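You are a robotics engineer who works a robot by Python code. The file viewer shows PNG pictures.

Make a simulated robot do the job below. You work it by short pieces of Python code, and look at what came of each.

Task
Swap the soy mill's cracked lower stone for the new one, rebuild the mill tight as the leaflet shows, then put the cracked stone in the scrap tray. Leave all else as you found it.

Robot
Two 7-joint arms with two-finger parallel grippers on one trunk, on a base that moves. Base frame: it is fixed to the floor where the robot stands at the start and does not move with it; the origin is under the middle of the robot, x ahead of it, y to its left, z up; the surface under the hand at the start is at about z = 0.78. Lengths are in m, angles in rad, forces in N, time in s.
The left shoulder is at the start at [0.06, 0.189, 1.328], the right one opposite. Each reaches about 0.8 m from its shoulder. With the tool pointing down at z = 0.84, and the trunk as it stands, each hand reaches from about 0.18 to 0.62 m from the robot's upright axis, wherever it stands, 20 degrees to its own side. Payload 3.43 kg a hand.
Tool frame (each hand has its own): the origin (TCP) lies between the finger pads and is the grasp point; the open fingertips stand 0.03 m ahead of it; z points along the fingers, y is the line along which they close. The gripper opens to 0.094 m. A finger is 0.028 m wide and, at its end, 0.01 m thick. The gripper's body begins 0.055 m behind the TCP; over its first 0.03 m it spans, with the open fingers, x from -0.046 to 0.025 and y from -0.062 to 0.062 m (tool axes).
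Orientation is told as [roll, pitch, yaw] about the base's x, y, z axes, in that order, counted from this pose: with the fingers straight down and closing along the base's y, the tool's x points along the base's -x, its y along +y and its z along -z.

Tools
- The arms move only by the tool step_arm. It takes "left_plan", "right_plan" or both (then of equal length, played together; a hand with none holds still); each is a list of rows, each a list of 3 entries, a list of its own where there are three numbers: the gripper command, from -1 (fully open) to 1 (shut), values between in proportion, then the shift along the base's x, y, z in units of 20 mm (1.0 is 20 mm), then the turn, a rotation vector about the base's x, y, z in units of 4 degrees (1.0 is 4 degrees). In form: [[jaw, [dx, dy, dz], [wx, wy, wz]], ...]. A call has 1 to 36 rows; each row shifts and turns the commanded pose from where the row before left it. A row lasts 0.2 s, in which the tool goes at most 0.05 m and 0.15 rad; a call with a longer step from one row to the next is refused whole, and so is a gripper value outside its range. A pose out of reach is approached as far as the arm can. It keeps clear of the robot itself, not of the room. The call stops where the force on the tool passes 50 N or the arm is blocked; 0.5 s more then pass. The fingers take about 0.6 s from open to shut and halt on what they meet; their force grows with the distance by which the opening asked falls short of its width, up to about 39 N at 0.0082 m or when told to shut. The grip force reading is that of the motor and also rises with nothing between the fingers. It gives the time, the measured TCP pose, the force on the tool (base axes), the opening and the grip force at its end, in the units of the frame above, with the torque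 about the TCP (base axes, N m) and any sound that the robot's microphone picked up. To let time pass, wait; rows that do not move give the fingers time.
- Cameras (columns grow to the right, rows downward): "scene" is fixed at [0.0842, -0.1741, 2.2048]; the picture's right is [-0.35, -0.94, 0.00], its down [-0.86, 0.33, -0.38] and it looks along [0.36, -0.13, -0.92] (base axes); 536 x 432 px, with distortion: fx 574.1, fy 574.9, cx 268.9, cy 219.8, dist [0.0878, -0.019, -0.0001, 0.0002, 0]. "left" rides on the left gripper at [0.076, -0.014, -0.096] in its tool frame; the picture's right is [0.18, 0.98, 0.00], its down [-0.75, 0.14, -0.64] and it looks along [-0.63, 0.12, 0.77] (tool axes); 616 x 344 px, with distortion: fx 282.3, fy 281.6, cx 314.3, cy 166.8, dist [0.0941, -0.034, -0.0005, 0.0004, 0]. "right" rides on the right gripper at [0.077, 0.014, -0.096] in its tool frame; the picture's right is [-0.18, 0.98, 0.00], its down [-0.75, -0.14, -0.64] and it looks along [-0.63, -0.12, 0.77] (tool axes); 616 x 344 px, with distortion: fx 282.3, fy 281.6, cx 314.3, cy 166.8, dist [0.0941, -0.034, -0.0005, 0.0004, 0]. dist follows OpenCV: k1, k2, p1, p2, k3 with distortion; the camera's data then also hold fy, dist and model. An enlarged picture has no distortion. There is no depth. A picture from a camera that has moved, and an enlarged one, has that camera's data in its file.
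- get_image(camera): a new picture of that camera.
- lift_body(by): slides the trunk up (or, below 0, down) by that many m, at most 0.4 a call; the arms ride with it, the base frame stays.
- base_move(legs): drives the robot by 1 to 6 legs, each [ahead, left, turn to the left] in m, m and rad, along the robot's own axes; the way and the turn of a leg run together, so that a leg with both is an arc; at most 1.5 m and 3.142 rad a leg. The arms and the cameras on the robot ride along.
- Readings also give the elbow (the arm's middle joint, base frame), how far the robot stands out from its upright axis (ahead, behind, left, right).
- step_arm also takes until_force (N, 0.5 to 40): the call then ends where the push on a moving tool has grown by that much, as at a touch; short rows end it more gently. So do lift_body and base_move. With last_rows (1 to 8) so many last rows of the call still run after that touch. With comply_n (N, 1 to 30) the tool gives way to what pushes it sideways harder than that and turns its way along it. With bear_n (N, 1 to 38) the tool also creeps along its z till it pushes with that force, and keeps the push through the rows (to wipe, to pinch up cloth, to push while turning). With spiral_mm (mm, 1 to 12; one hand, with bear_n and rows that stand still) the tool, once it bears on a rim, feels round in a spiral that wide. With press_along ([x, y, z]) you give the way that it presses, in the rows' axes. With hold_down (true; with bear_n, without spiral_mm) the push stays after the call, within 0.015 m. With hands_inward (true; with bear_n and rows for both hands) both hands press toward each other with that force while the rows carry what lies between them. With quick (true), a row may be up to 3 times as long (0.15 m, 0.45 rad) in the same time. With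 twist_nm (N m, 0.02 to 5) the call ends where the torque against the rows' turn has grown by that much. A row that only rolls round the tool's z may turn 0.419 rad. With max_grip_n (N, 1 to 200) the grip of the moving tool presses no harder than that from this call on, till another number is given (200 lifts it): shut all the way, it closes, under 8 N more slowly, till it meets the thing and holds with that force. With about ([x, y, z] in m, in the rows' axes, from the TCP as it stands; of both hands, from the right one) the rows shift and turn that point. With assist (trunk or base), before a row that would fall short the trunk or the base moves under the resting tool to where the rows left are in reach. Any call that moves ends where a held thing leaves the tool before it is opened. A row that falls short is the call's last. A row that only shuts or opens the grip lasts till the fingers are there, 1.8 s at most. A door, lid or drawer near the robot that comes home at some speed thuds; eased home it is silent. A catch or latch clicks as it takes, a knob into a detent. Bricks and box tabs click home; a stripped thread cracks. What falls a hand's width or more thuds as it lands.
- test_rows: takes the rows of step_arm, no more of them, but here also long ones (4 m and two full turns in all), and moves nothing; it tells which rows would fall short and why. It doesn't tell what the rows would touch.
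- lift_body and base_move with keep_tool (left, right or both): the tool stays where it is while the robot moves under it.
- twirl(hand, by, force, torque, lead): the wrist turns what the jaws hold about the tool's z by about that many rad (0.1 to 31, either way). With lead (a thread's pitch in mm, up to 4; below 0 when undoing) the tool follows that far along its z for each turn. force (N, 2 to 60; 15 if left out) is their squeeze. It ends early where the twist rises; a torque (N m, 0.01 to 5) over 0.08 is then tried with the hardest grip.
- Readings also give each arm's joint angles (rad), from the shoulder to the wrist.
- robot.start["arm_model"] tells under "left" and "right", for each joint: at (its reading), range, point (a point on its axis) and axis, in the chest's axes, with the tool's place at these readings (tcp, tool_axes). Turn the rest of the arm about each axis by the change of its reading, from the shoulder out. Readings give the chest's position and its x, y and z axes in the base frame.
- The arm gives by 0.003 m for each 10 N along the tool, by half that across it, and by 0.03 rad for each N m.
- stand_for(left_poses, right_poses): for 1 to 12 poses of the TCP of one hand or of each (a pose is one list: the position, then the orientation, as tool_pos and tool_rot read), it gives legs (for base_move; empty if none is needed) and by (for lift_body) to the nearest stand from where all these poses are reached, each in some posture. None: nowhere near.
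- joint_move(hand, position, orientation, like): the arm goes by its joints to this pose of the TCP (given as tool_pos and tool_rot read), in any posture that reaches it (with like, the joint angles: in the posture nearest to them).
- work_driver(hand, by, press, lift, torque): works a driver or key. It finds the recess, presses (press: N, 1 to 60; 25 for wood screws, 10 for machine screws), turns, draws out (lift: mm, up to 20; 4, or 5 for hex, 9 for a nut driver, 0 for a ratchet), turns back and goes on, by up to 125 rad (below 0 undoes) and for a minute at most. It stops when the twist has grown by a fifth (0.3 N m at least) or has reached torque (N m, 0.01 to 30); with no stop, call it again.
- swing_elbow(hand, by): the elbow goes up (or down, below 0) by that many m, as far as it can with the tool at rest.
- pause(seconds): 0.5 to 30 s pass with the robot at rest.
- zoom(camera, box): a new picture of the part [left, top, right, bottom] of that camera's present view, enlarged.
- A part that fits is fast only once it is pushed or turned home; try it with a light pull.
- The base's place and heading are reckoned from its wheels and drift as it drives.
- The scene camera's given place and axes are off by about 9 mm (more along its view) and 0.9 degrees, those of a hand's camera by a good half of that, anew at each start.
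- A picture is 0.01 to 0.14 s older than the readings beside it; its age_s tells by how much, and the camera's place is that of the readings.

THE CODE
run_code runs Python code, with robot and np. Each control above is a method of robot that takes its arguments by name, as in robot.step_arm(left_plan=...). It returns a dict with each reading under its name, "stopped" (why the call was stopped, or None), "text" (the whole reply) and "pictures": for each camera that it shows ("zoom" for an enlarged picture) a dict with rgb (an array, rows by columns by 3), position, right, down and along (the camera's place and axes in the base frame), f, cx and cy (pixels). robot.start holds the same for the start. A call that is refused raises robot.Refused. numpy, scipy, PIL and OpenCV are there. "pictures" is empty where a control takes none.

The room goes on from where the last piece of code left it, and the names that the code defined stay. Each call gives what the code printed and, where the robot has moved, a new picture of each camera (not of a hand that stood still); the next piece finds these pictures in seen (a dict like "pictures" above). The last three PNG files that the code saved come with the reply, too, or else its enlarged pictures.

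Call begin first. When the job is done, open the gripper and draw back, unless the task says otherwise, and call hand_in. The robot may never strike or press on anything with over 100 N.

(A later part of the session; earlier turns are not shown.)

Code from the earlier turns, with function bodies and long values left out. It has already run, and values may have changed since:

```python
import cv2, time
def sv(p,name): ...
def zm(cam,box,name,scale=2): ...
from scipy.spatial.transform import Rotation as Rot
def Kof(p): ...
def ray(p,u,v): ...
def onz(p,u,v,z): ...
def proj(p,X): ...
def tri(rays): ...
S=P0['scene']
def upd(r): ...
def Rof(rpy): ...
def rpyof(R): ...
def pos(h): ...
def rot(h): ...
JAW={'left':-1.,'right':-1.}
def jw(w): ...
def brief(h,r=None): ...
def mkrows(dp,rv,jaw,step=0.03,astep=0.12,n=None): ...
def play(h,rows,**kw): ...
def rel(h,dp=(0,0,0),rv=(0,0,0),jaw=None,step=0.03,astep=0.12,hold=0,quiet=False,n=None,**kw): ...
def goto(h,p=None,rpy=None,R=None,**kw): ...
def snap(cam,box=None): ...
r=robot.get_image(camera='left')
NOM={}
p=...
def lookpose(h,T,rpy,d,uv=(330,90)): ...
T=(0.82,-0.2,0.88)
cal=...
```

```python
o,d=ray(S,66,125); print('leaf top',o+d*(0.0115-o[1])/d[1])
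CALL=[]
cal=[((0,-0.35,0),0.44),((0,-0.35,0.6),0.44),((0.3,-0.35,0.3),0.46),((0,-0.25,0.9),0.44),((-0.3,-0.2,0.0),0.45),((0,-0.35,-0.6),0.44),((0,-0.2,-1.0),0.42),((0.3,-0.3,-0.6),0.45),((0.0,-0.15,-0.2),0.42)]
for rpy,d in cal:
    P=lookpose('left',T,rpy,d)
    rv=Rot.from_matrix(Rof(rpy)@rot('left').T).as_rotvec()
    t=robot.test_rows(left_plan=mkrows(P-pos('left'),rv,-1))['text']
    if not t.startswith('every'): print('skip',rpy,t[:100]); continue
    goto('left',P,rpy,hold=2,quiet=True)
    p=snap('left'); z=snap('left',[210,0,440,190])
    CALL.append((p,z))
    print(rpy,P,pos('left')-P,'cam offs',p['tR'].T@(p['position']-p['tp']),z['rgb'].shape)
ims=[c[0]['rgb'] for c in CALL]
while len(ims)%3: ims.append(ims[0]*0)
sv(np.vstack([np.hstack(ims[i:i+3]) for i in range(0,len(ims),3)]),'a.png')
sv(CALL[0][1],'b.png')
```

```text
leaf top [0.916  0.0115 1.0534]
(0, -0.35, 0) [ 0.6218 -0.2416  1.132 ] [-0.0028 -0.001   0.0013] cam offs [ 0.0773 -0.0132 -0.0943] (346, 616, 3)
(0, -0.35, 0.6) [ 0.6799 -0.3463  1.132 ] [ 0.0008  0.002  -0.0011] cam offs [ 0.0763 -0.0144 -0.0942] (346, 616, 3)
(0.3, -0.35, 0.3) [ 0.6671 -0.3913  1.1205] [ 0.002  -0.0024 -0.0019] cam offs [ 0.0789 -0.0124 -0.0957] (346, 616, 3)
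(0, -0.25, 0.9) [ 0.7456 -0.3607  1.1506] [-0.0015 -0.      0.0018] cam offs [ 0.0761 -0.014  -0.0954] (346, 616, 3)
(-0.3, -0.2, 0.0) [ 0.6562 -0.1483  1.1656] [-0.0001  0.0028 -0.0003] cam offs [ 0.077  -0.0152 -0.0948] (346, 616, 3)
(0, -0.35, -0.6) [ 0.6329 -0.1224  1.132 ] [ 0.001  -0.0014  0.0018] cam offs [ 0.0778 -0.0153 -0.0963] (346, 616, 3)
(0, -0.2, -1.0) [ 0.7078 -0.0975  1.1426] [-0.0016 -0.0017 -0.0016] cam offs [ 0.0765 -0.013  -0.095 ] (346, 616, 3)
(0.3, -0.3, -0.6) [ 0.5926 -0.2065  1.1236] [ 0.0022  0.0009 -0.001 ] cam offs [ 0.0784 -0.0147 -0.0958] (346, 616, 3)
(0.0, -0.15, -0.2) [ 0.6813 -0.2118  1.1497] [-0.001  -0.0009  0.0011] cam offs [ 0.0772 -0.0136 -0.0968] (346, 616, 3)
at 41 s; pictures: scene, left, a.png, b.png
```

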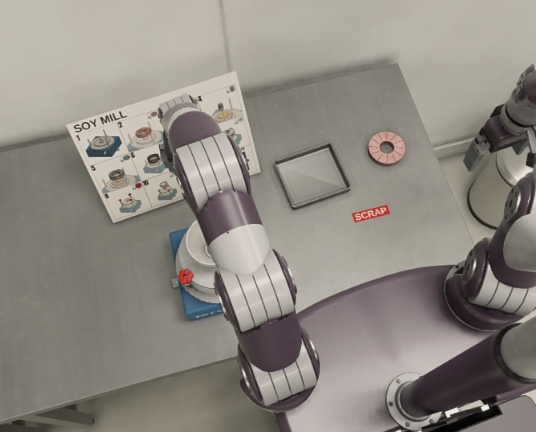

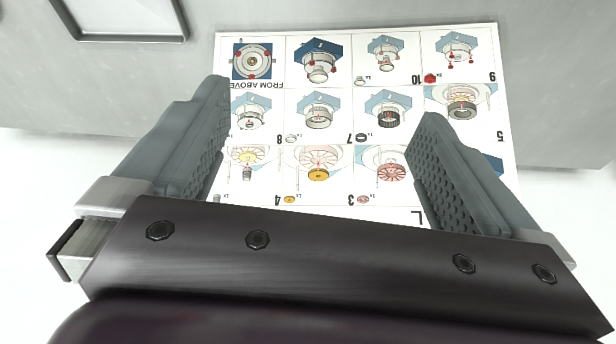

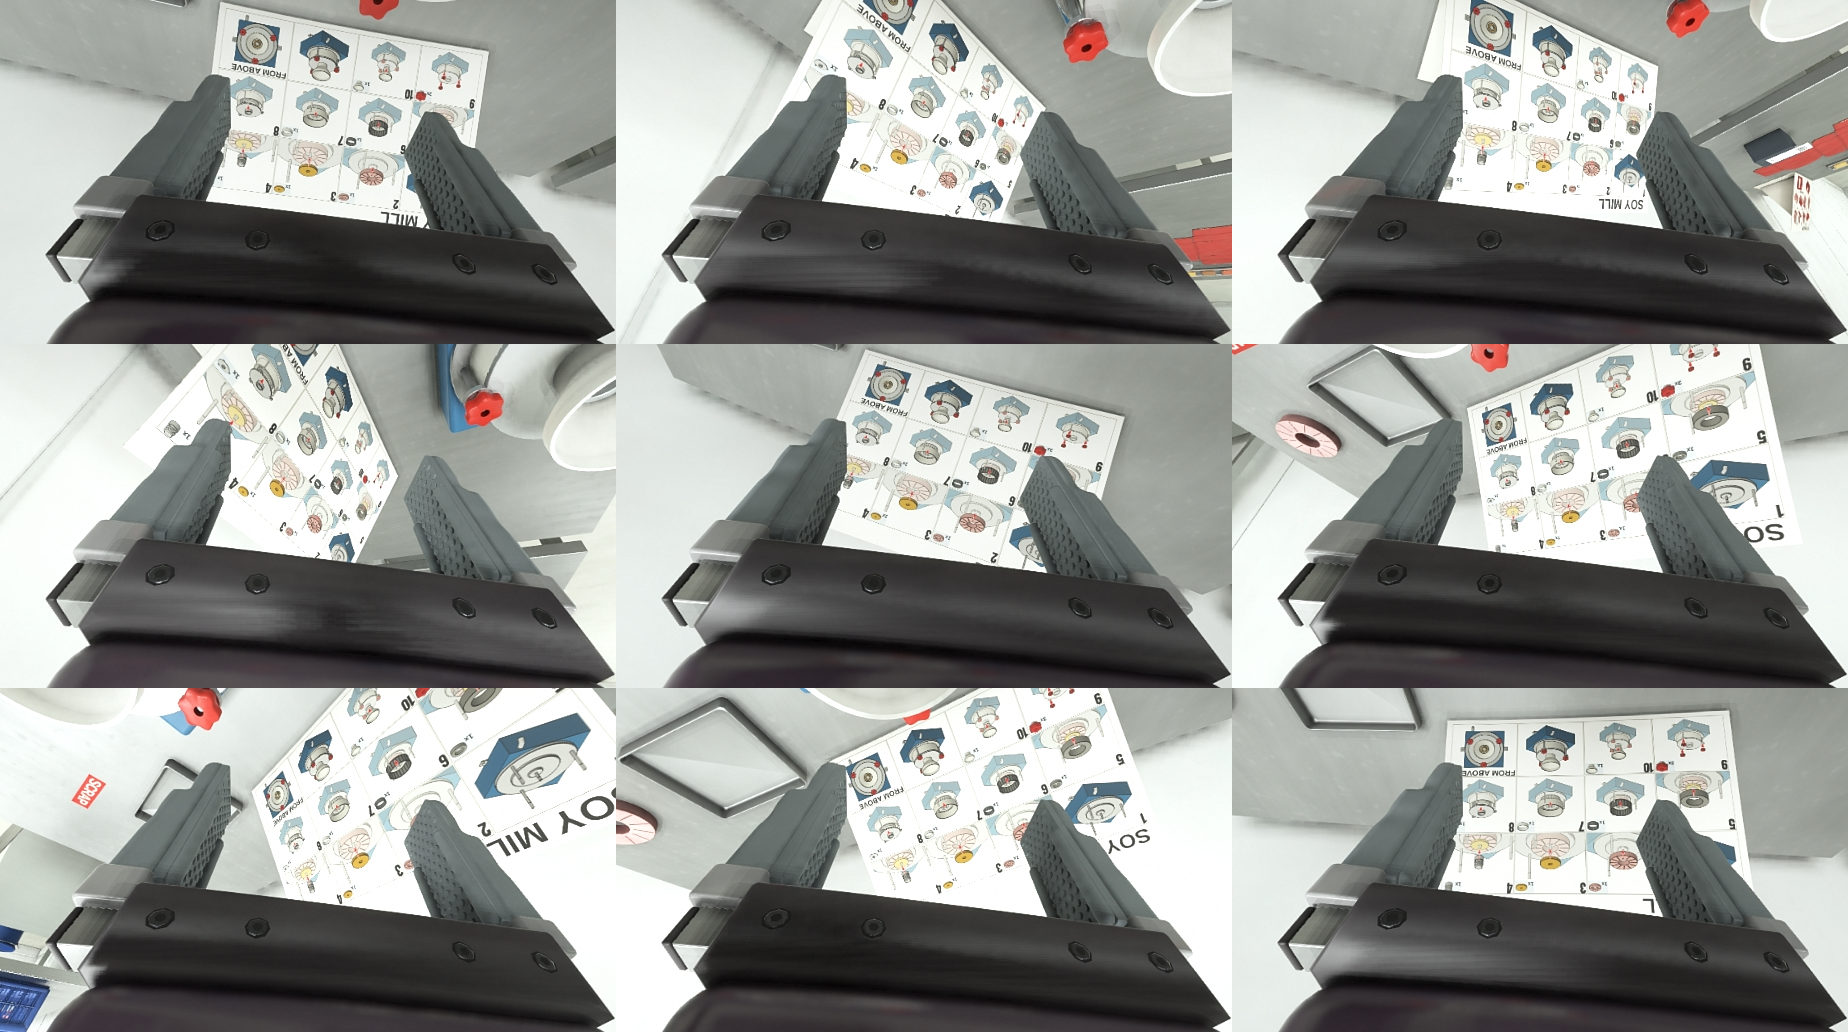

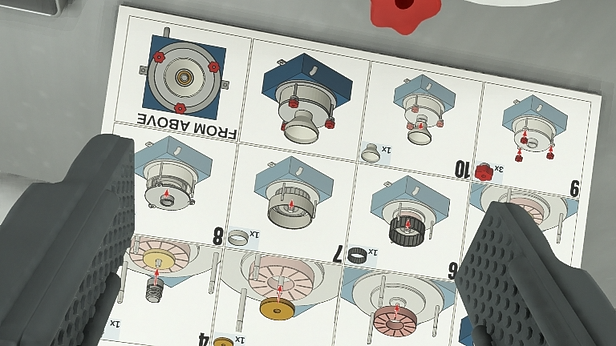

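```python
from scipy.optimize import least_squares
def Rcam(p): return np.stack([p['right'],p['down'],p['along']],1)
def orth(R):
    u,s,vt=np.linalg.svd(R);return u@vt
LO=np.array([0.916,0.0115,1.0534]); LU=np.array([0,-1.,0]); LV=np.array([0.7786,0.0115,0.78])-LO; LV/=np.linalg.norm(LV)
res=0.0005
gu,gv=np.meshgrid(np.arange(-0.03,0.46,res),np.arange(-0.03,0.34,res))
G=LO+gu[...,None]*LU+gv[...,None]*LV
def rectify(p,G):
    uv=proj(p,G.reshape(-1,3)).reshape(G.shape[0],G.shape[1],2).astype(np.float32)
    return cv2.remap(p['rgb'],uv[...,0],uv[...,1],cv2.INTER_CUBIC),uv
def proj(p,X):
    X=np.atleast_2d(X)-np.array(p['position'])
    c=X@orth(Rcam(p)); x=c[:,0]/c[:,2];y=c[:,1]/c[:,2]
    if p.get('dist') is not None:
        k1,k2,p1,p2,k3=p['dist'];r2=x*x+y*y;k=1+k1*r2+k2*r2*r2+k3*r2**3
        x,y=x*k+2*p1*x*y+p2*(r2+2*x*x),y*k+p1*(r2+2*y*y)+2*p2*x*y
    return np.stack([p['f']*x+p['cx'],p.get('fy',p['f'])*y+p['cy']],1)
sift=cv2.SIFT_create(contrastThreshold=0.02)
def leaf_tracks(views,ref):
    rr,_=rectify(ref,G); gr=cv2.cvtColor(rr,cv2.COLOR_RGB2GRAY)
    kr,dr=sift.detectAndCompute(gr,None)
    out=[]
    for p in views:
        im,uv=rectify(p,G); g=cv2.cvtColor(im,cv2.COLOR_RGB2GRAY)
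        k,d=sift.detectAndCompute(g,None)
        m=[a for a,b in cv2.BFMatcher().knnMatch(dr,d,k=2) if a.distance<0.75*b.distance]
        a=np.array([kr[x.queryIdx].pt for x in m]);b=np.array([k[x.trainIdx].pt for x in m]);ids=np.array([x.queryIdx for x in m])
        ok=np.linalg.norm(a-b,axis=1)<80
        a,b,ids=a[ok],b[ok],ids[ok]
        H,inl=cv2.findHomography(a,b,cv2.RANSAC,1.2);inl=inl[:,0]>0
        X=LO+(b[inl,0:1]*res-0.03)*LU+(b[inl,1:2]*res-0.03)*LV
        out.append((a[inl]*res-0.03,proj(p,X)))
    return out
REF=CALL[8][1]
views=[c[1] for c in CALL]
TR=leaf_tracks(views,REF)
print([len(t[0]) for t in TR])
def corr(p,c):
    q=dict(p);R=orth(Rcam(p));q['position']=np.array(p['position'])+R@c[:3];R2=R@Rot.from_rotvec(c[3:6]).as_matrix()
    q['right'],q['down'],q['along']=R2[:,0],R2[:,1],R2[:,2];return q
def leafpts(h,ab):
    # general projective map from template coords to a plane in 3D
    w=1+h[9]*ab[:,0]+h[10]*ab[:,1]
    return (LO+h[0:3]+ab[:,0:1]*(LU+h[3:6])+ab[:,1:2]*(LV+h[6:9])-LO)/w[:,None]+LO
def solve(views,TR,sp=0.0007,sr=0.002,h0=None):
    n=len(views)
    def f(x):
        c=x[:6];h=x[6:17];e=x[17:].reshape(n,6);o=[]
        for p,(ab,uv),ei in zip(views,TR,e):
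            o.append((proj(corr(corr(p,ei),c),leafpts(h,ab))-uv).ravel()/0.7)
        o.append((e/np.array([sp]*3+[sr]*3)).ravel()); o.append(c/np.array([0.005]*3+[0.01]*3))
        if h0 is not None: o.append((h-h0)/0.0005)
        return np.concatenate(o)
    s=least_squares(f,np.zeros(17+6*n),x_scale=0.001)
    cov=np.linalg.inv(s.jac.T@s.jac)
    print('c',s.x[:6],'sd',np.sqrt(np.diag(cov))[:6],'rms',np.sqrt(np.mean(s.fun[:-6*n-6]**2))*0.7)
    print(s.x[17:].reshape(n,6)*1000)
    return s.x
xL=solve(views,TR)
xL2=solve(views,TR,0.0002,0.0003)
```

```text
[601, 456, 447, 333, 573, 508, 429, 592, 4001]
c [-0.005   0.0054 -0.0002  0.0062 -0.0015  0.0029] sd [0.0009 0.0016 0.0042 0.0013 0.0026 0.002 ] rms 0.14240858893412864
[[-0.4139 -0.2265 -0.0945  1.9411 -0.7406 -1.5011]
 [-0.0814 -0.9059 -1.6471 -0.6637  0.3962 -2.2152]
 [ 0.1548  0.7913  1.1178 -2.1617  0.1142  1.7583]
 [-0.0518  0.0697 -0.0611 -0.7361 -0.1641  1.052 ]
 [ 0.7342  1.1742 -0.5703  0.8024 -0.848   0.0593]
 [-0.001  -0.6292  0.8536 -0.3661  0.1598  0.4155]
 [-0.9009 -0.0391 -0.8027 -0.3074  0.1503 -0.4692]
 [ 0.0132  0.226   0.7118 -0.9576  0.6916  0.4905]
 [ 0.4463 -0.352   0.4877  2.6978  0.1808  0.5251]]
c [-0.0059  0.0046 -0.0006  0.0056  0.0009  0.0012] sd [0.0005 0.0009 0.0025 0.0004 0.0011 0.001 ] rms 0.15169883006476986
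[[-0.565  -0.7366 -0.2271  0.8697 -0.4135 -1.0387]
 [-0.1968 -0.4704 -1.1806  0.6935  0.3406 -1.0242]
 [ 0.0457  1.0382  0.8095 -1.5411 -0.1518  0.7879]
 [ 0.0011  0.1812  0.0488 -0.3725 -0.215   0.2771]
 [ 0.5478  0.7422 -0.5408 -0.4383  0.2105  0.1394]
 [ 0.1033 -0.3727  0.6495  0.1353  0.1484  0.345 ]
 [-0.5144  0.0293 -0.5262 -0.1238 -0.3048 -0.2343]
 [ 0.0662  0.4149  0.5069 -0.4993  0.1374  0.4311]
 [ 0.5007 -0.8159  0.4542  1.2817  0.2491  0.3176]]
at 41 s; pictures: none, as the robot has not moved
```

```python
def draw(p,pts,name,scale=2,lines=None,col=(0,255,0)):
    im=cv2.resize(p['rgb'],None,fx=scale,fy=scale,interpolation=cv2.INTER_CUBIC).copy()
    if pts is not None and len(pts):
        for u,v in proj(p,np.array(pts)):
            c=(int(round((u+0.5)*scale-0.5)),int(round((v+0.5)*scale-0.5)))
            cv2.drawMarker(im,c,col,cv2.MARKER_CROSS,9,1)
    for L in (lines or []):
        uv=(proj(p,np.array(L))+0.5)*scale-0.5
        cv2.polylines(im,[np.round(uv*8).astype(np.int32)],False,col,1,cv2.LINE_AA,3)
    if name: sv(im,name)
    return im
CC={'left':xL2[:6].copy(),'right':np.zeros(6)}
TN={'left':np.array([0.0765,-0.014,-0.096]),'right':np.array([0.0765,0.014,-0.096])}
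def toolframe(p):
    # tool pose implied by the picture's own (uncorrected) camera pose
    h=p['cam'];R=orth(Rcam(p))@orth(NOM[h][1]).T
    return np.array(p['position'])-R@TN[h],R
for box,name in (([150,55,290,135],'a.png'),([370,95,510,175],'b.png')):
    z=snap('left',box);tp,tR=toolframe(z)
    pts=[tp+tR@np.array([x,s*0.047,zz]) for s in (-1,1) for x in (-0.014,0,0.014) for zz in (0.03,0.015,0.0)]
    draw(corr(z,CC['left']),pts,name)
```

```text
at 41 s; pictures: a.png, b.png
```

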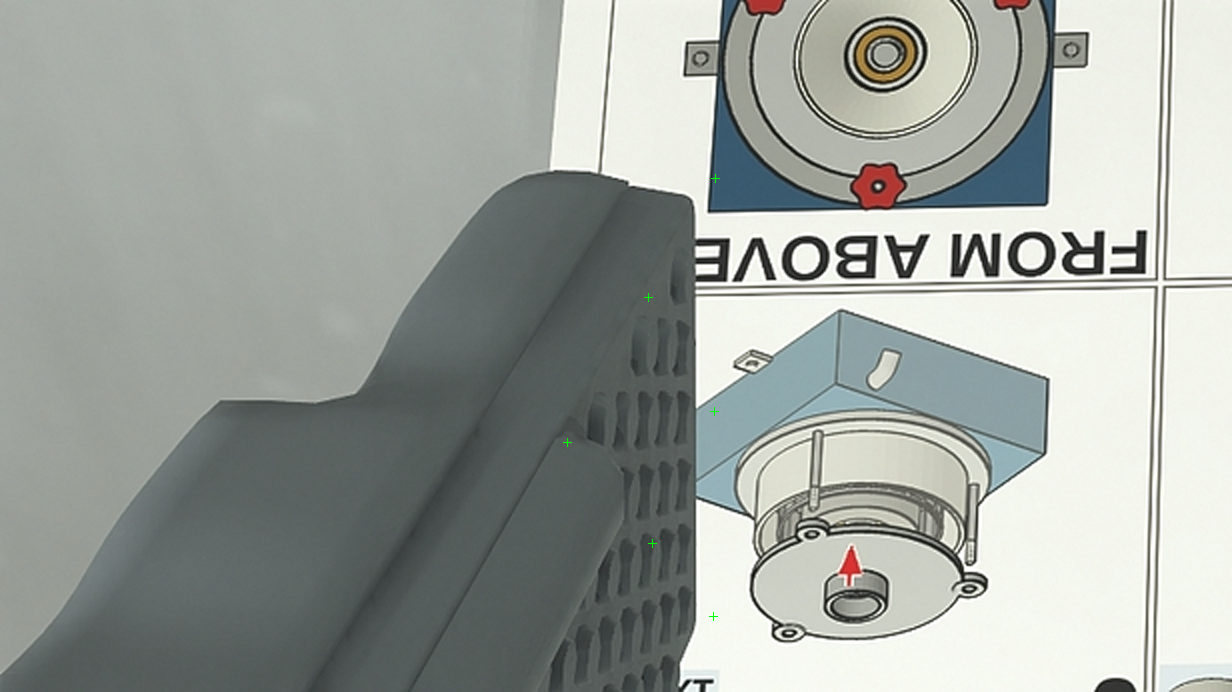

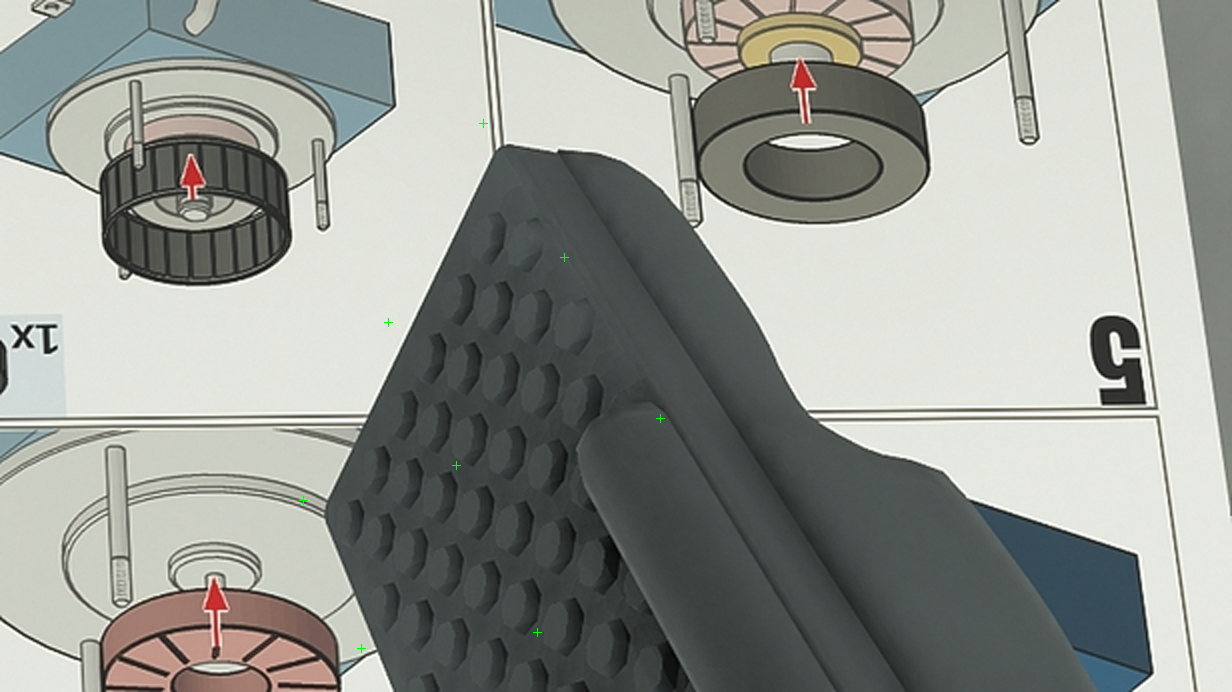

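```python
CC['left'][1]=0.004
def cs(cam,box=None):
    p=snap(cam,box)
    if cam=='scene': return p
    q=corr(p,CC[cam]); q['raw']=p; return q
def zoomat(cam,X,half,p=None):
    p=p or cs(cam)
    u,v=proj(p,X)[0]; W,H=(616,344) if cam!='scene' else (536,432)
    hw=half;hh=half*H/W
    u=np.clip(u,hw,W-hw);v=np.clip(v,hh,H-hh)
    return cs(cam,[u-hw,v-hh,u+hw,v+hh])
def ok(h,P,rpy):
    rv=Rot.from_matrix(Rof(rpy)@rot(h).T).as_rotvec()
    t=robot.test_rows(**{h+'_plan':mkrows(np.array(P)-pos(h),rv,JAW[h],0.05,0.15)})['text']
    if not t.startswith('every'): print('   ',t[:260]); return False
    return True
def tile(ims,name,nc=2,scale=1):
    ims=[i['rgb'] if isinstance(i,dict) else i for i in ims]
    H=max(i.shape[0] for i in ims);W=max(i.shape[1] for i in ims)
    ims=[np.pad(i,((0,H-i.shape[0]),(0,W-i.shape[1]),(0,0))) for i in ims]
    while len(ims)%nc: ims.append(ims[0]*0)
    im=np.vstack([np.hstack(ims[i:i+nc]) for i in range(0,len(ims),nc)])
    if scale!=1: im=cv2.resize(im,None,fx=scale,fy=scale,interpolation=cv2.INTER_CUBIC)
    sv(im,name)
MV=[]
Tm=(0.545,-0.21,0.95)
for yaw in (0,-1.0,-2.0,-2.8,-1.4,0.0,1.0,2.0,2.8):
    rpy=(0,0,yaw)
    P=lookpose('left',Tm,rpy,0.33,(325,80))
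    print(yaw,P)
    if not ok('left',P,rpy): continue
    goto('left',P,rpy,hold=2,quiet=True)
    if yaw in (-1.4,) or (yaw==0 and MV): continue
    p=cs('left');z=cs('left',[195,0,455,146]);MV.append((p,z))
tile([m[1] for m in MV],'a.png',3)
```

```text
0 [ 0.4979 -0.2301  1.1595]
-1.0 [ 0.5026 -0.1812  1.1595]
-2.0 [ 0.5463 -0.1588  1.1595]
-2.8 [ 0.5827 -0.1753  1.1595]
-1.4 [ 0.5172 -0.167   1.1595]
0.0 [ 0.4979 -0.2301  1.1595]
1.0 [ 0.5365 -0.2605  1.1595]
2.0 [ 0.5829 -0.2445  1.1595]
2.8 [ 0.5961 -0.2068  1.1595]
at 62 s; pictures: scene, left, a.png
```

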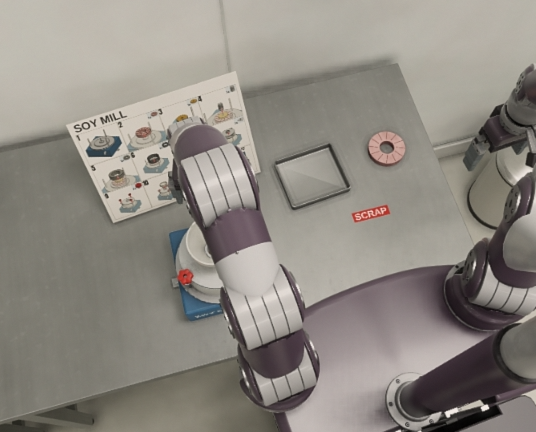

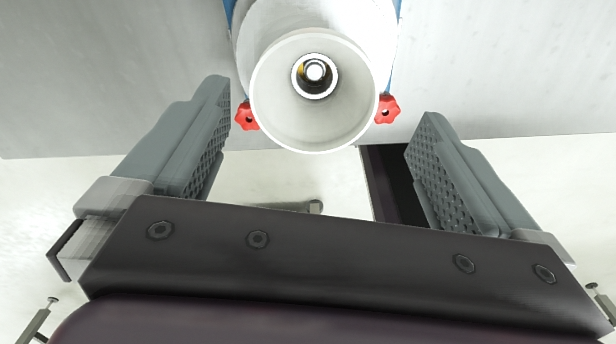

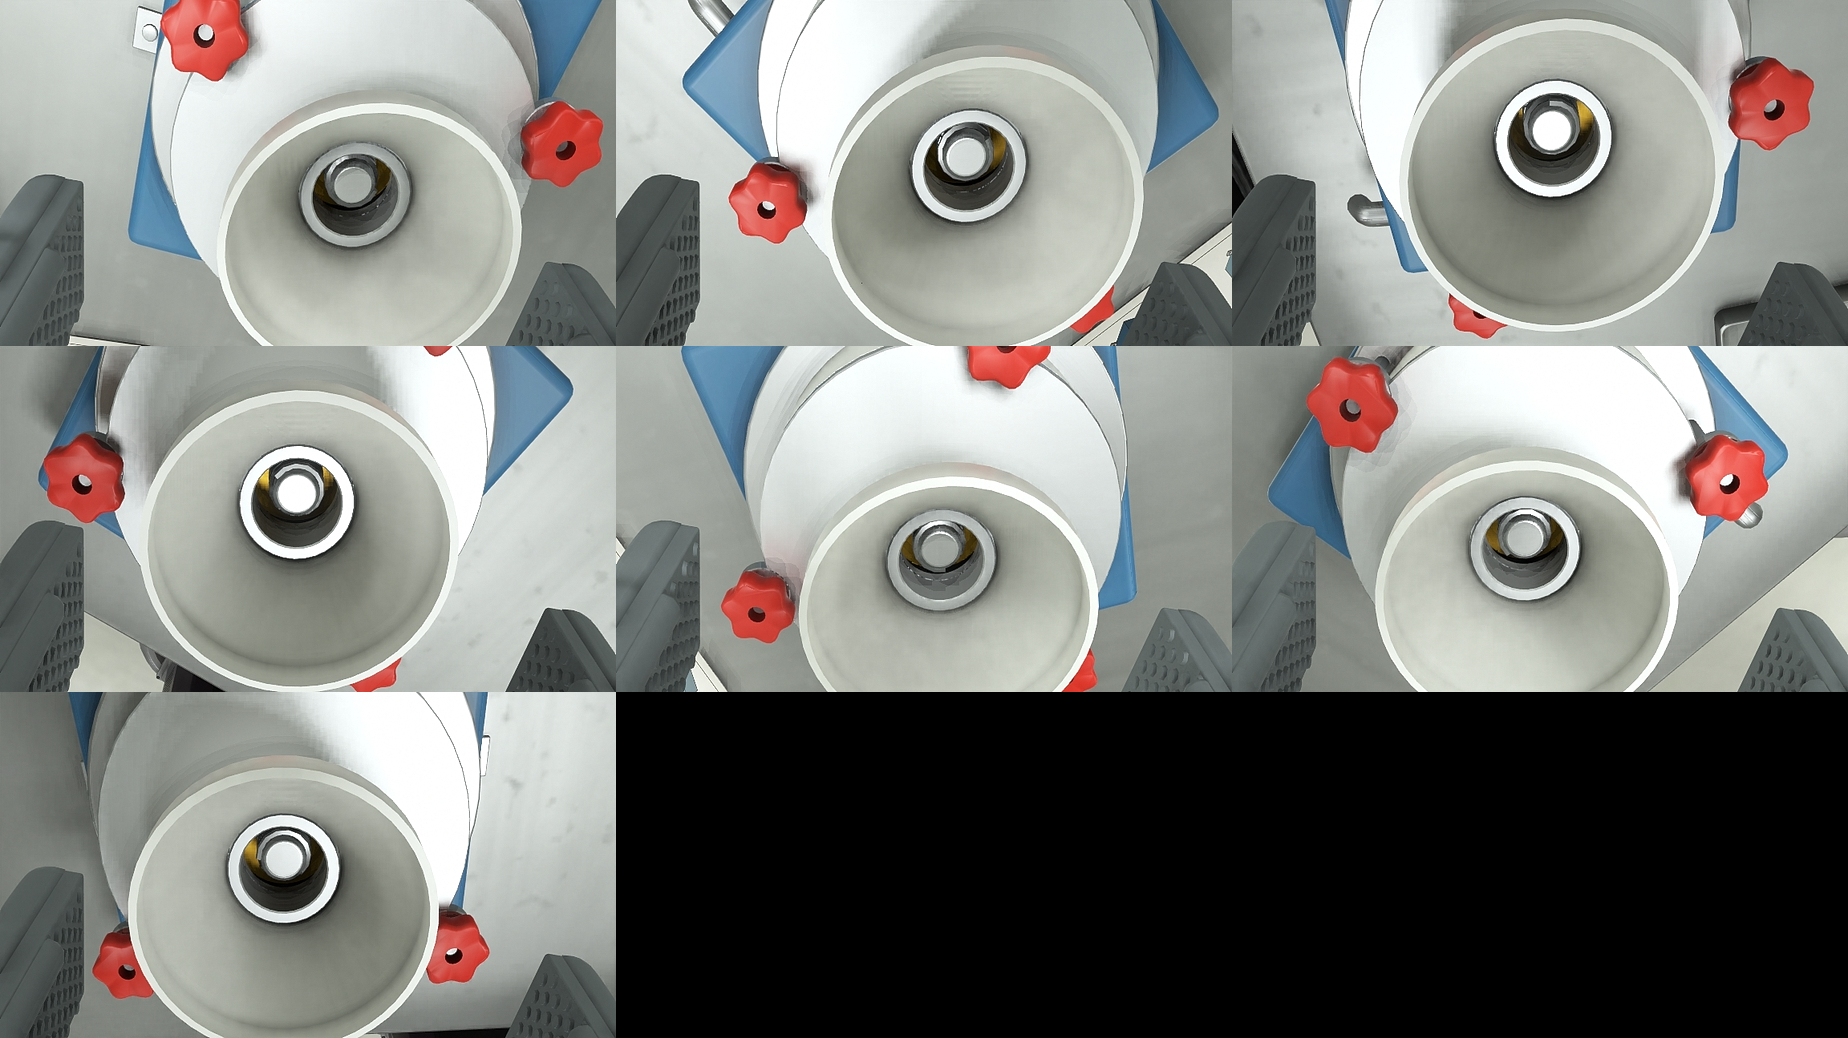

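```python
from scipy import ndimage as ndi
def redmask(im):
    im=im.astype(int);return (im[...,0]-im[...,1]>55)&(im[...,0]>1.6*im[...,1])
def holes(p,minarea=30):
    m=redmask(p['rgb']);m=ndi.binary_closing(m,iterations=1);f=ndi.binary_fill_holes(m)&~m
    l,n=ndi.label(f);o=[]
    for i in range(1,n+1):
        ys,xs=np.nonzero(l==i)
        if len(xs)>minarea:o.append((xs.mean(),ys.mean(),len(xs)))
    return o
for i,(p,z) in enumerate(MV): print(i,np.array(holes(z)))
obs={'R':[(0,205,34),(1,150,209),(5,497,137),(6,453,263)],'L':[(0,565,149),(3,82,138),(6,127,279)],'F':[(2,542,110),(4,141,268),(5,121,61)],
'nut':[(0,351,185),(1,350,157),(2,319,131),(3,296,147),(4,324,204),(5,292,192),(6,284,167)],
'collar':[(0,355,194),(1,353,166),(2,321,138),(3,297,156),(4,325,214),(5,293,202),(6,284,176)]}
for k in 'RLF':
    o=[]
    for i,u,v in obs[k]:
        hs=np.array(holes(MV[i][1]));j=np.argmin(np.hypot(hs[:,0]-u,hs[:,1]-v));o.append((i,hs[j,0],hs[j,1]))
    obs[k]=o
for k,o in obs.items():
    X,e=tri([ray(MV[i][1],u,v) for i,u,v in o]);print(k,X,np.array(e)*1000)
```

```text
0 [[203.83    34.9377 353.    ]
 [564.7889 149.0955 199.    ]]
1 [[150.3392 208.9824 227.    ]]
2 [[541.4    109.3729 295.    ]]
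3 [[ 81.792  137.9672 274.    ]]
4 [[140.2192 267.4521 146.    ]]
5 [[118.0031  63.7013 318.    ]
 [497.191  137.1948 267.    ]]
6 [[453.1105 263.1368 190.    ]
 [126.8902 279.6098 164.    ]]
R [ 0.4934 -0.2703  0.9565] [0.5422 0.2956 0.8444 0.5244]
L [ 0.5092 -0.1068  0.9566] [0.1012 0.4575 0.3963]
F [ 0.6425 -0.2023  0.9566] [0.5252 0.1436 0.6335]
nut [ 0.5484 -0.1931  0.9417] [0.8732 0.134  0.2874 0.5947 0.6588 0.7198 0.7952]
collar [ 0.5484 -0.1929  0.9527] [0.4427 0.2465 0.4455 0.108  0.566  1.231  0.8426]
at 62 s; pictures: none, as the robot has not moved
```

```python
M=np.array([0.5484,-0.1931])
KN={'R':np.array([0.4934,-0.2703]),'L':np.array([0.5092,-0.1068]),'F':np.array([0.6425,-0.2023])}
def circ(c,r,z,n=72,a0=0,a1=2*np.pi):
    a=np.linspace(a0,a1,n);return np.stack([c[0]+r*np.cos(a),c[1]+r*np.sin(a),np.full(n,z)],1)
def fitpts(data,x0,fix=None):
    # data: list of (picture, [(u,v)..]) on one level circle; x=(cx,cy,r,z)
    fix=fix or {}
    rays=[ray(p,u,v) for p,uvs in data for u,v in uvs]
    O=np.array([r[0] for r in rays]);D=np.array([r[1] for r in rays])
    free=[i for i in range(4) if i not in fix]
    def full(y):
        x=np.array(x0,float);x[free]=y
        for i,v in fix.items():x[i]=v
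        return x
    def f(y):
        x=full(y);X=O+D*((x[3]-O[:,2])/D[:,2])[:,None];return np.hypot(X[:,0]-x[0],X[:,1]-x[1])-x[2]
    s=least_squares(f,np.array(x0,float)[free],loss='soft_l1',f_scale=0.0004,x_scale=0.001)
    return full(s.x),float(np.median(np.abs(s.fun))),len(O)
def edgepts(p,x,w=0.002,pol=0,n=90,thr=4,chan=None,arc=None):
    im=p['rgb'].astype(np.float32); g=im.mean(2) if chan is None else im@np.array(chan,np.float32)
    g=cv2.GaussianBlur(g,(0,0),0.8);out=[]
    a0,a1=arc or (0,2*np.pi)
    for a in np.linspace(a0,a1,n,endpoint=False):
        rr=np.linspace(x[2]-w,x[2]+w,41)
        uv=proj(p,np.stack([x[0]+rr*np.cos(a),x[1]+rr*np.sin(a),np.full(41,x[3])],1))
        if uv.min()<2 or uv[:,0].max()>g.shape[1]-3 or uv[:,1].max()>g.shape[0]-3: continue
        s=ndi.map_coordinates(g,[uv[:,1],uv[:,0]],order=1);L=np.linalg.norm(uv[-1]-uv[0])/40
        d=np.gradient(s)/L;d=np.abs(d) if pol==0 else d*pol
        j=int(np.argmax(d))
        if d[j]>thr and 0<j<40: out.append(uv[j])
    return out
def fitcirc(ps,x0,ws=(0.003,0.0015,0.001),fix=None,**kw):
    x=np.array(x0,float)
    for w in ws:
        x,e,n=fitpts([(p,edgepts(p,x,w,**kw)) for p in ps],x,fix)
    return x,round(e*1000,2),n
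x,e,n=fitpts([(MV[2][1],[(168,178),(493,160),(335,19),(320,331)]),(MV[3][1],[(141,200),(459,195),(300,45)]),(MV[0][1],[(217,260),(521,230),(370,103)])],[M[0],M[1],0.055,1.0]);print(x,e)
Z=[m[1] for m in MV]
print('rim out',fitcirc(Z,x,pol=-1,ws=(0.0015,0.001)))
print('rim in',fitcirc(Z,x-[0,0,0.003,0],pol=-1*-1,ws=(0.0015,0.001)))
print('collar out',fitcirc(Z,[M[0],M[1],0.0245,0.953],pol=-1))
print('collar in',fitcirc(Z,[M[0],M[1],0.019,0.953],pol=1))
goto('left',(0.55,-0.2,1.16),(0,0,1.4),quiet=True)
goto('left',(0.5,-0.05,1.16),(0,0,0),quiet=True)
rpy=(0,-0.6,-1.3);P=lookpose('left',(M[0],M[1],0.92),rpy,0.38,(325,80));print(P,ok('left',P,rpy))
rpy=(0,-0.4,-1.0);P=lookpose('left',(M[0],M[1],0.92),rpy,0.38,(325,80));print(P,ok('left',P,rpy))
rpy=(0,-0.75,-0.9);P=lookpose('left',(M[0],M[1],0.92),rpy,0.36,(325,80));print(P,ok('left',P,rpy))
```

```text
[ 0.5486 -0.193   0.0599  1.0162] 0.0001616455177098526
rim out (array([ 0.5484, -0.193 ,  0.0601,  1.0158]), 0.25, 463)
rim in (array([ 0.5484, -0.1929,  0.0568,  1.0158]), 0.24, 521)
collar out (array([ 0.5484, -0.193 ,  0.0253,  0.956 ]), 0.26, 619)
collar in (array([ 0.5483, -0.1931,  0.0203,  0.955 ]), 0.32, 616)
[ 0.4708 -0.0084  1.0937] True
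[ 0.4405 -0.072   1.1298] True
[ 0.4031 -0.0475  1.0537] True
at 68 s; pictures: scene, left
```

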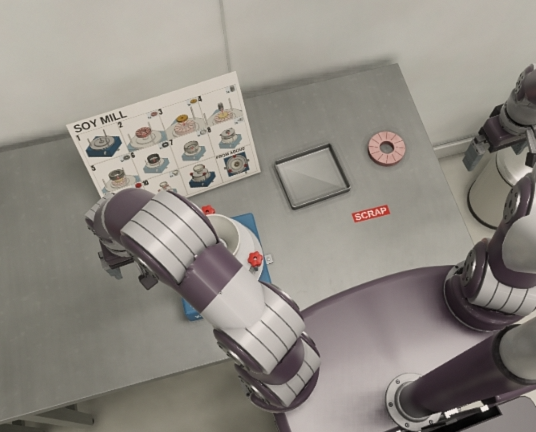

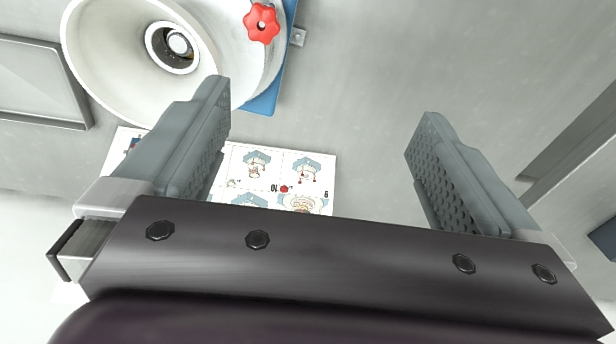

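```python
rpy=(0,-0.75,-1.1);P=np.array([0.45,-0.01,1.0]);print(ok('left',P,rpy))
goto('left',(0.45,-0.01,1.16),(0,-0.3,-0.6),quiet=True)
goto('left',P,rpy,hold=2)
SV1=cs('left'); SV1z=zoomat('left',(M[0],M[1],0.94),125,SV1)
draw(SV1z,[],'a.png',2,[circ(M,0.06,1.0158),circ(M,0.025,0.955)])
```

```text
True
left t=71.4 pos [ 0.4513 -0.0108  0.9998] rot [-0.005 -0.752 -1.1  ] F [-0.3, 0.0, -0.2] M [0.0, -0.01, 0.02] w 0.0942 gf 0.1 stop: None
at 71 s; pictures: scene, left, a.png
```

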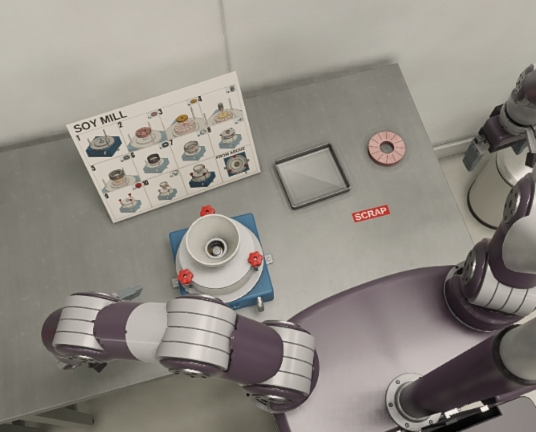

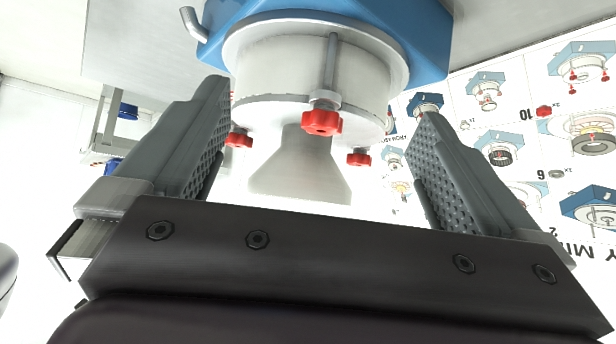

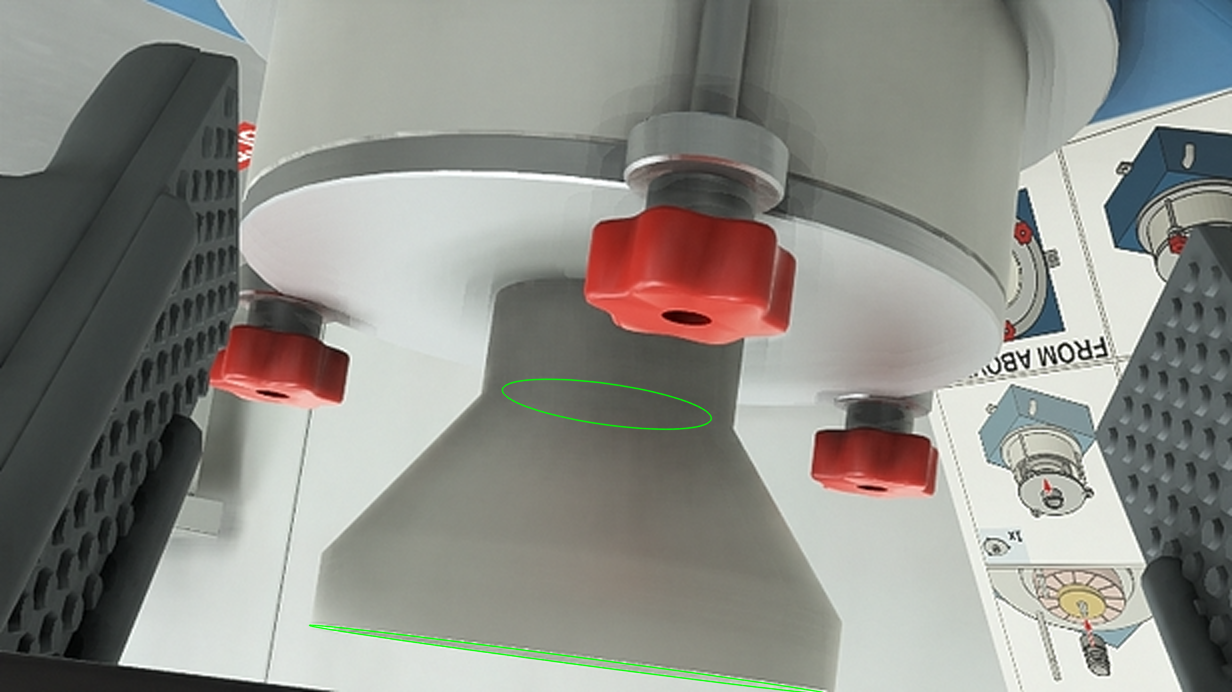

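```python
def sil(p,c,u,v,scale=1):
    o,d=ray(p,(u+0.5)/scale-0.5,(v+0.5)/scale-0.5);t=-((o[:2]-c[:2])@d[:2])/(d[:2]@d[:2]);X=o+t*d
    return np.array([np.linalg.norm(X[:2]-c[:2]),X[2]])
for n,uv in [('band lo',(322,553)),('band lo',(841,621)),('top',(311,624)),('neck top',(483,393)),('neck top',(735,427)),('neck bot',(496,296)),('lid top',(242,232)),('lid top',(1003,330)),('lid bot',(246,200)),('lid bot',(1007,300)),('wall',(268,60)),('wall',(1027,60)),('plate',(1118,30))]:
    print(n,sil(SV1z,M,*uv,2))
for n,uv in [('top',(586,290)),('top',(795,320)),('bot',(592,230)),('bot',(796,265)),('boss',(649,190)),('boss',(755,205)),('ear top',(625,172)),('ear top',(785,195)),('ear bot',(628,138)),('ear bot',(788,160)),('stud',(698,60)),('stud',(743,60))]:
    print(n,sil(SV1z,KN['L'],*uv,2))
for n,uv in [('top',(812,470)),('top',(935,487)),('bot',(814,434)),('bot',(938,448)),('boss',(846,405)),('ear',(931,400))]:
    print(n,sil(SV1z,KN['F'],*uv,2))
z=cs('left',[170,0,470,168]);draw(z,[],'a.png');SV1b=z
z=zoomat('left',(*KN['L'],0.94),52,SV1);draw(z,[],'b.png')
```

```text
band lo [0.0597 0.9995]
band lo [0.0606 0.9992]
top [0.0595 1.0155]
neck top [0.0292 0.9567]
neck top [0.031  0.9565]
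neck bot [0.0296 0.9331]
lid top [0.0882 0.9324]
lid top [0.0897 0.9301]
lid bot [0.0885 0.9251]
lid bot [0.0899 0.923 ]
wall [0.0891 0.8923]
wall [0.0891 0.8652]
plate [0.1084 0.8607]
top [0.0174 0.9542]
top [0.0189 0.9548]
bot [0.0178 0.9436]
bot [0.0179 0.9451]
boss [0.009  0.9348]
boss [0.0096 0.935 ]
ear top [0.0136 0.9323]
ear top [0.0146 0.9327]
ear bot [0.0139 0.9261]
ear bot [0.0143 0.9263]
stud [0.0035 0.9099]
stud [0.0043 0.9088]
top [0.0161 0.9535]
top [0.0182 0.9547]
bot [0.0167 0.9432]
bot [0.0179 0.9436]
boss [0.0088 0.9339]
ear [0.0146 0.9302]
at 71 s; pictures: a.png, b.png
```

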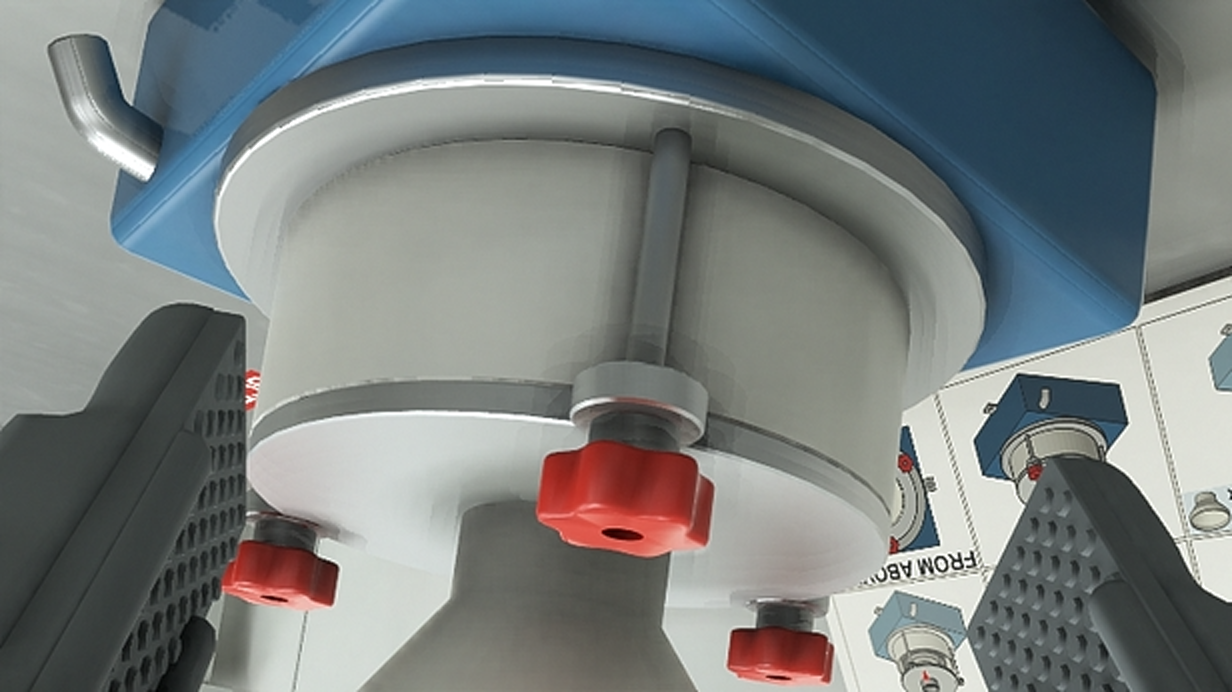

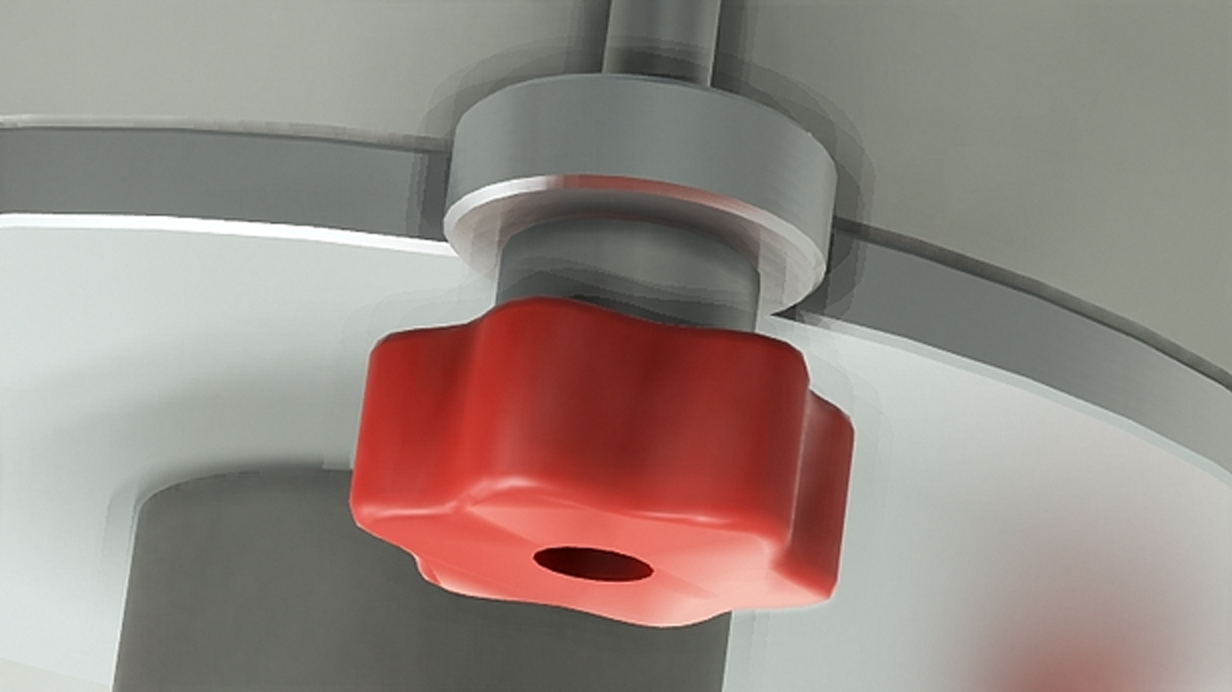

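```python
goto('left',(0.44,0.05,1.13),(0,0,0),quiet=True)
Ts=(0.56,-0.63,0.78)
RV=[]
seq=[((0,0,0),0.27),((0,-0.4,0.0),0.3),((0.3,-0.2,0.6),0.3),((0,0,1.3),0.27),((0,0,2.4),0.27),((0,0,1.0),0.36),((-0.35,-0.1,-0.4),0.3),((0,0,-1.3),0.27),((0,0,-2.5),0.27),((0,-0.3,-1.2),0.3)]
for rpy,d in seq:
    P=lookpose('right',Ts,rpy,d,(310,80))
    print(rpy,P)
    if not ok('right',P,rpy): continue
    goto('right',P,rpy,hold=2,quiet=True)
    p=snap('right');z=snap('right',[215,25,405,131]);RV.append((p,z))
goto('right',(0.52,-0.68,1.0),(0,0,0))
tile([m[1] for m in RV],'a.png',3)
```

```text
(0, 0, 0) [ 0.5326 -0.6223  0.9324]
(0, -0.4, 0.0) [ 0.4542 -0.6198  0.9307]
(0.3, -0.2, 0.6) [ 0.5244 -0.7069  0.9438]
(0, 0, 1.3) [ 0.5453 -0.6544  0.9324]
(0, 0, 2.4) [ 0.575  -0.6542  0.9324]
(0, 0, 1.0) [ 0.5138 -0.6735  1.0153]
(-0.35, -0.1, -0.4) [ 0.537  -0.5428  0.9409]
(0, 0, -1.3) [ 0.5601 -0.6015  0.9324]
(0, 0, -2.5) [ 0.5866 -0.6197  0.9324]
(0, -0.3, -1.2) [ 0.5368 -0.5422  0.9405]
right t=107.0 pos [ 0.5189 -0.6785  0.9998] rot [ 0.011 -0.004 -0.002] F [-0.5, 0.7, 0.0] M [-0.03, 0.0, 0.02] w 0.094 gf 0.1 stop: None
at 107 s; pictures: scene, right, left, a.png
```

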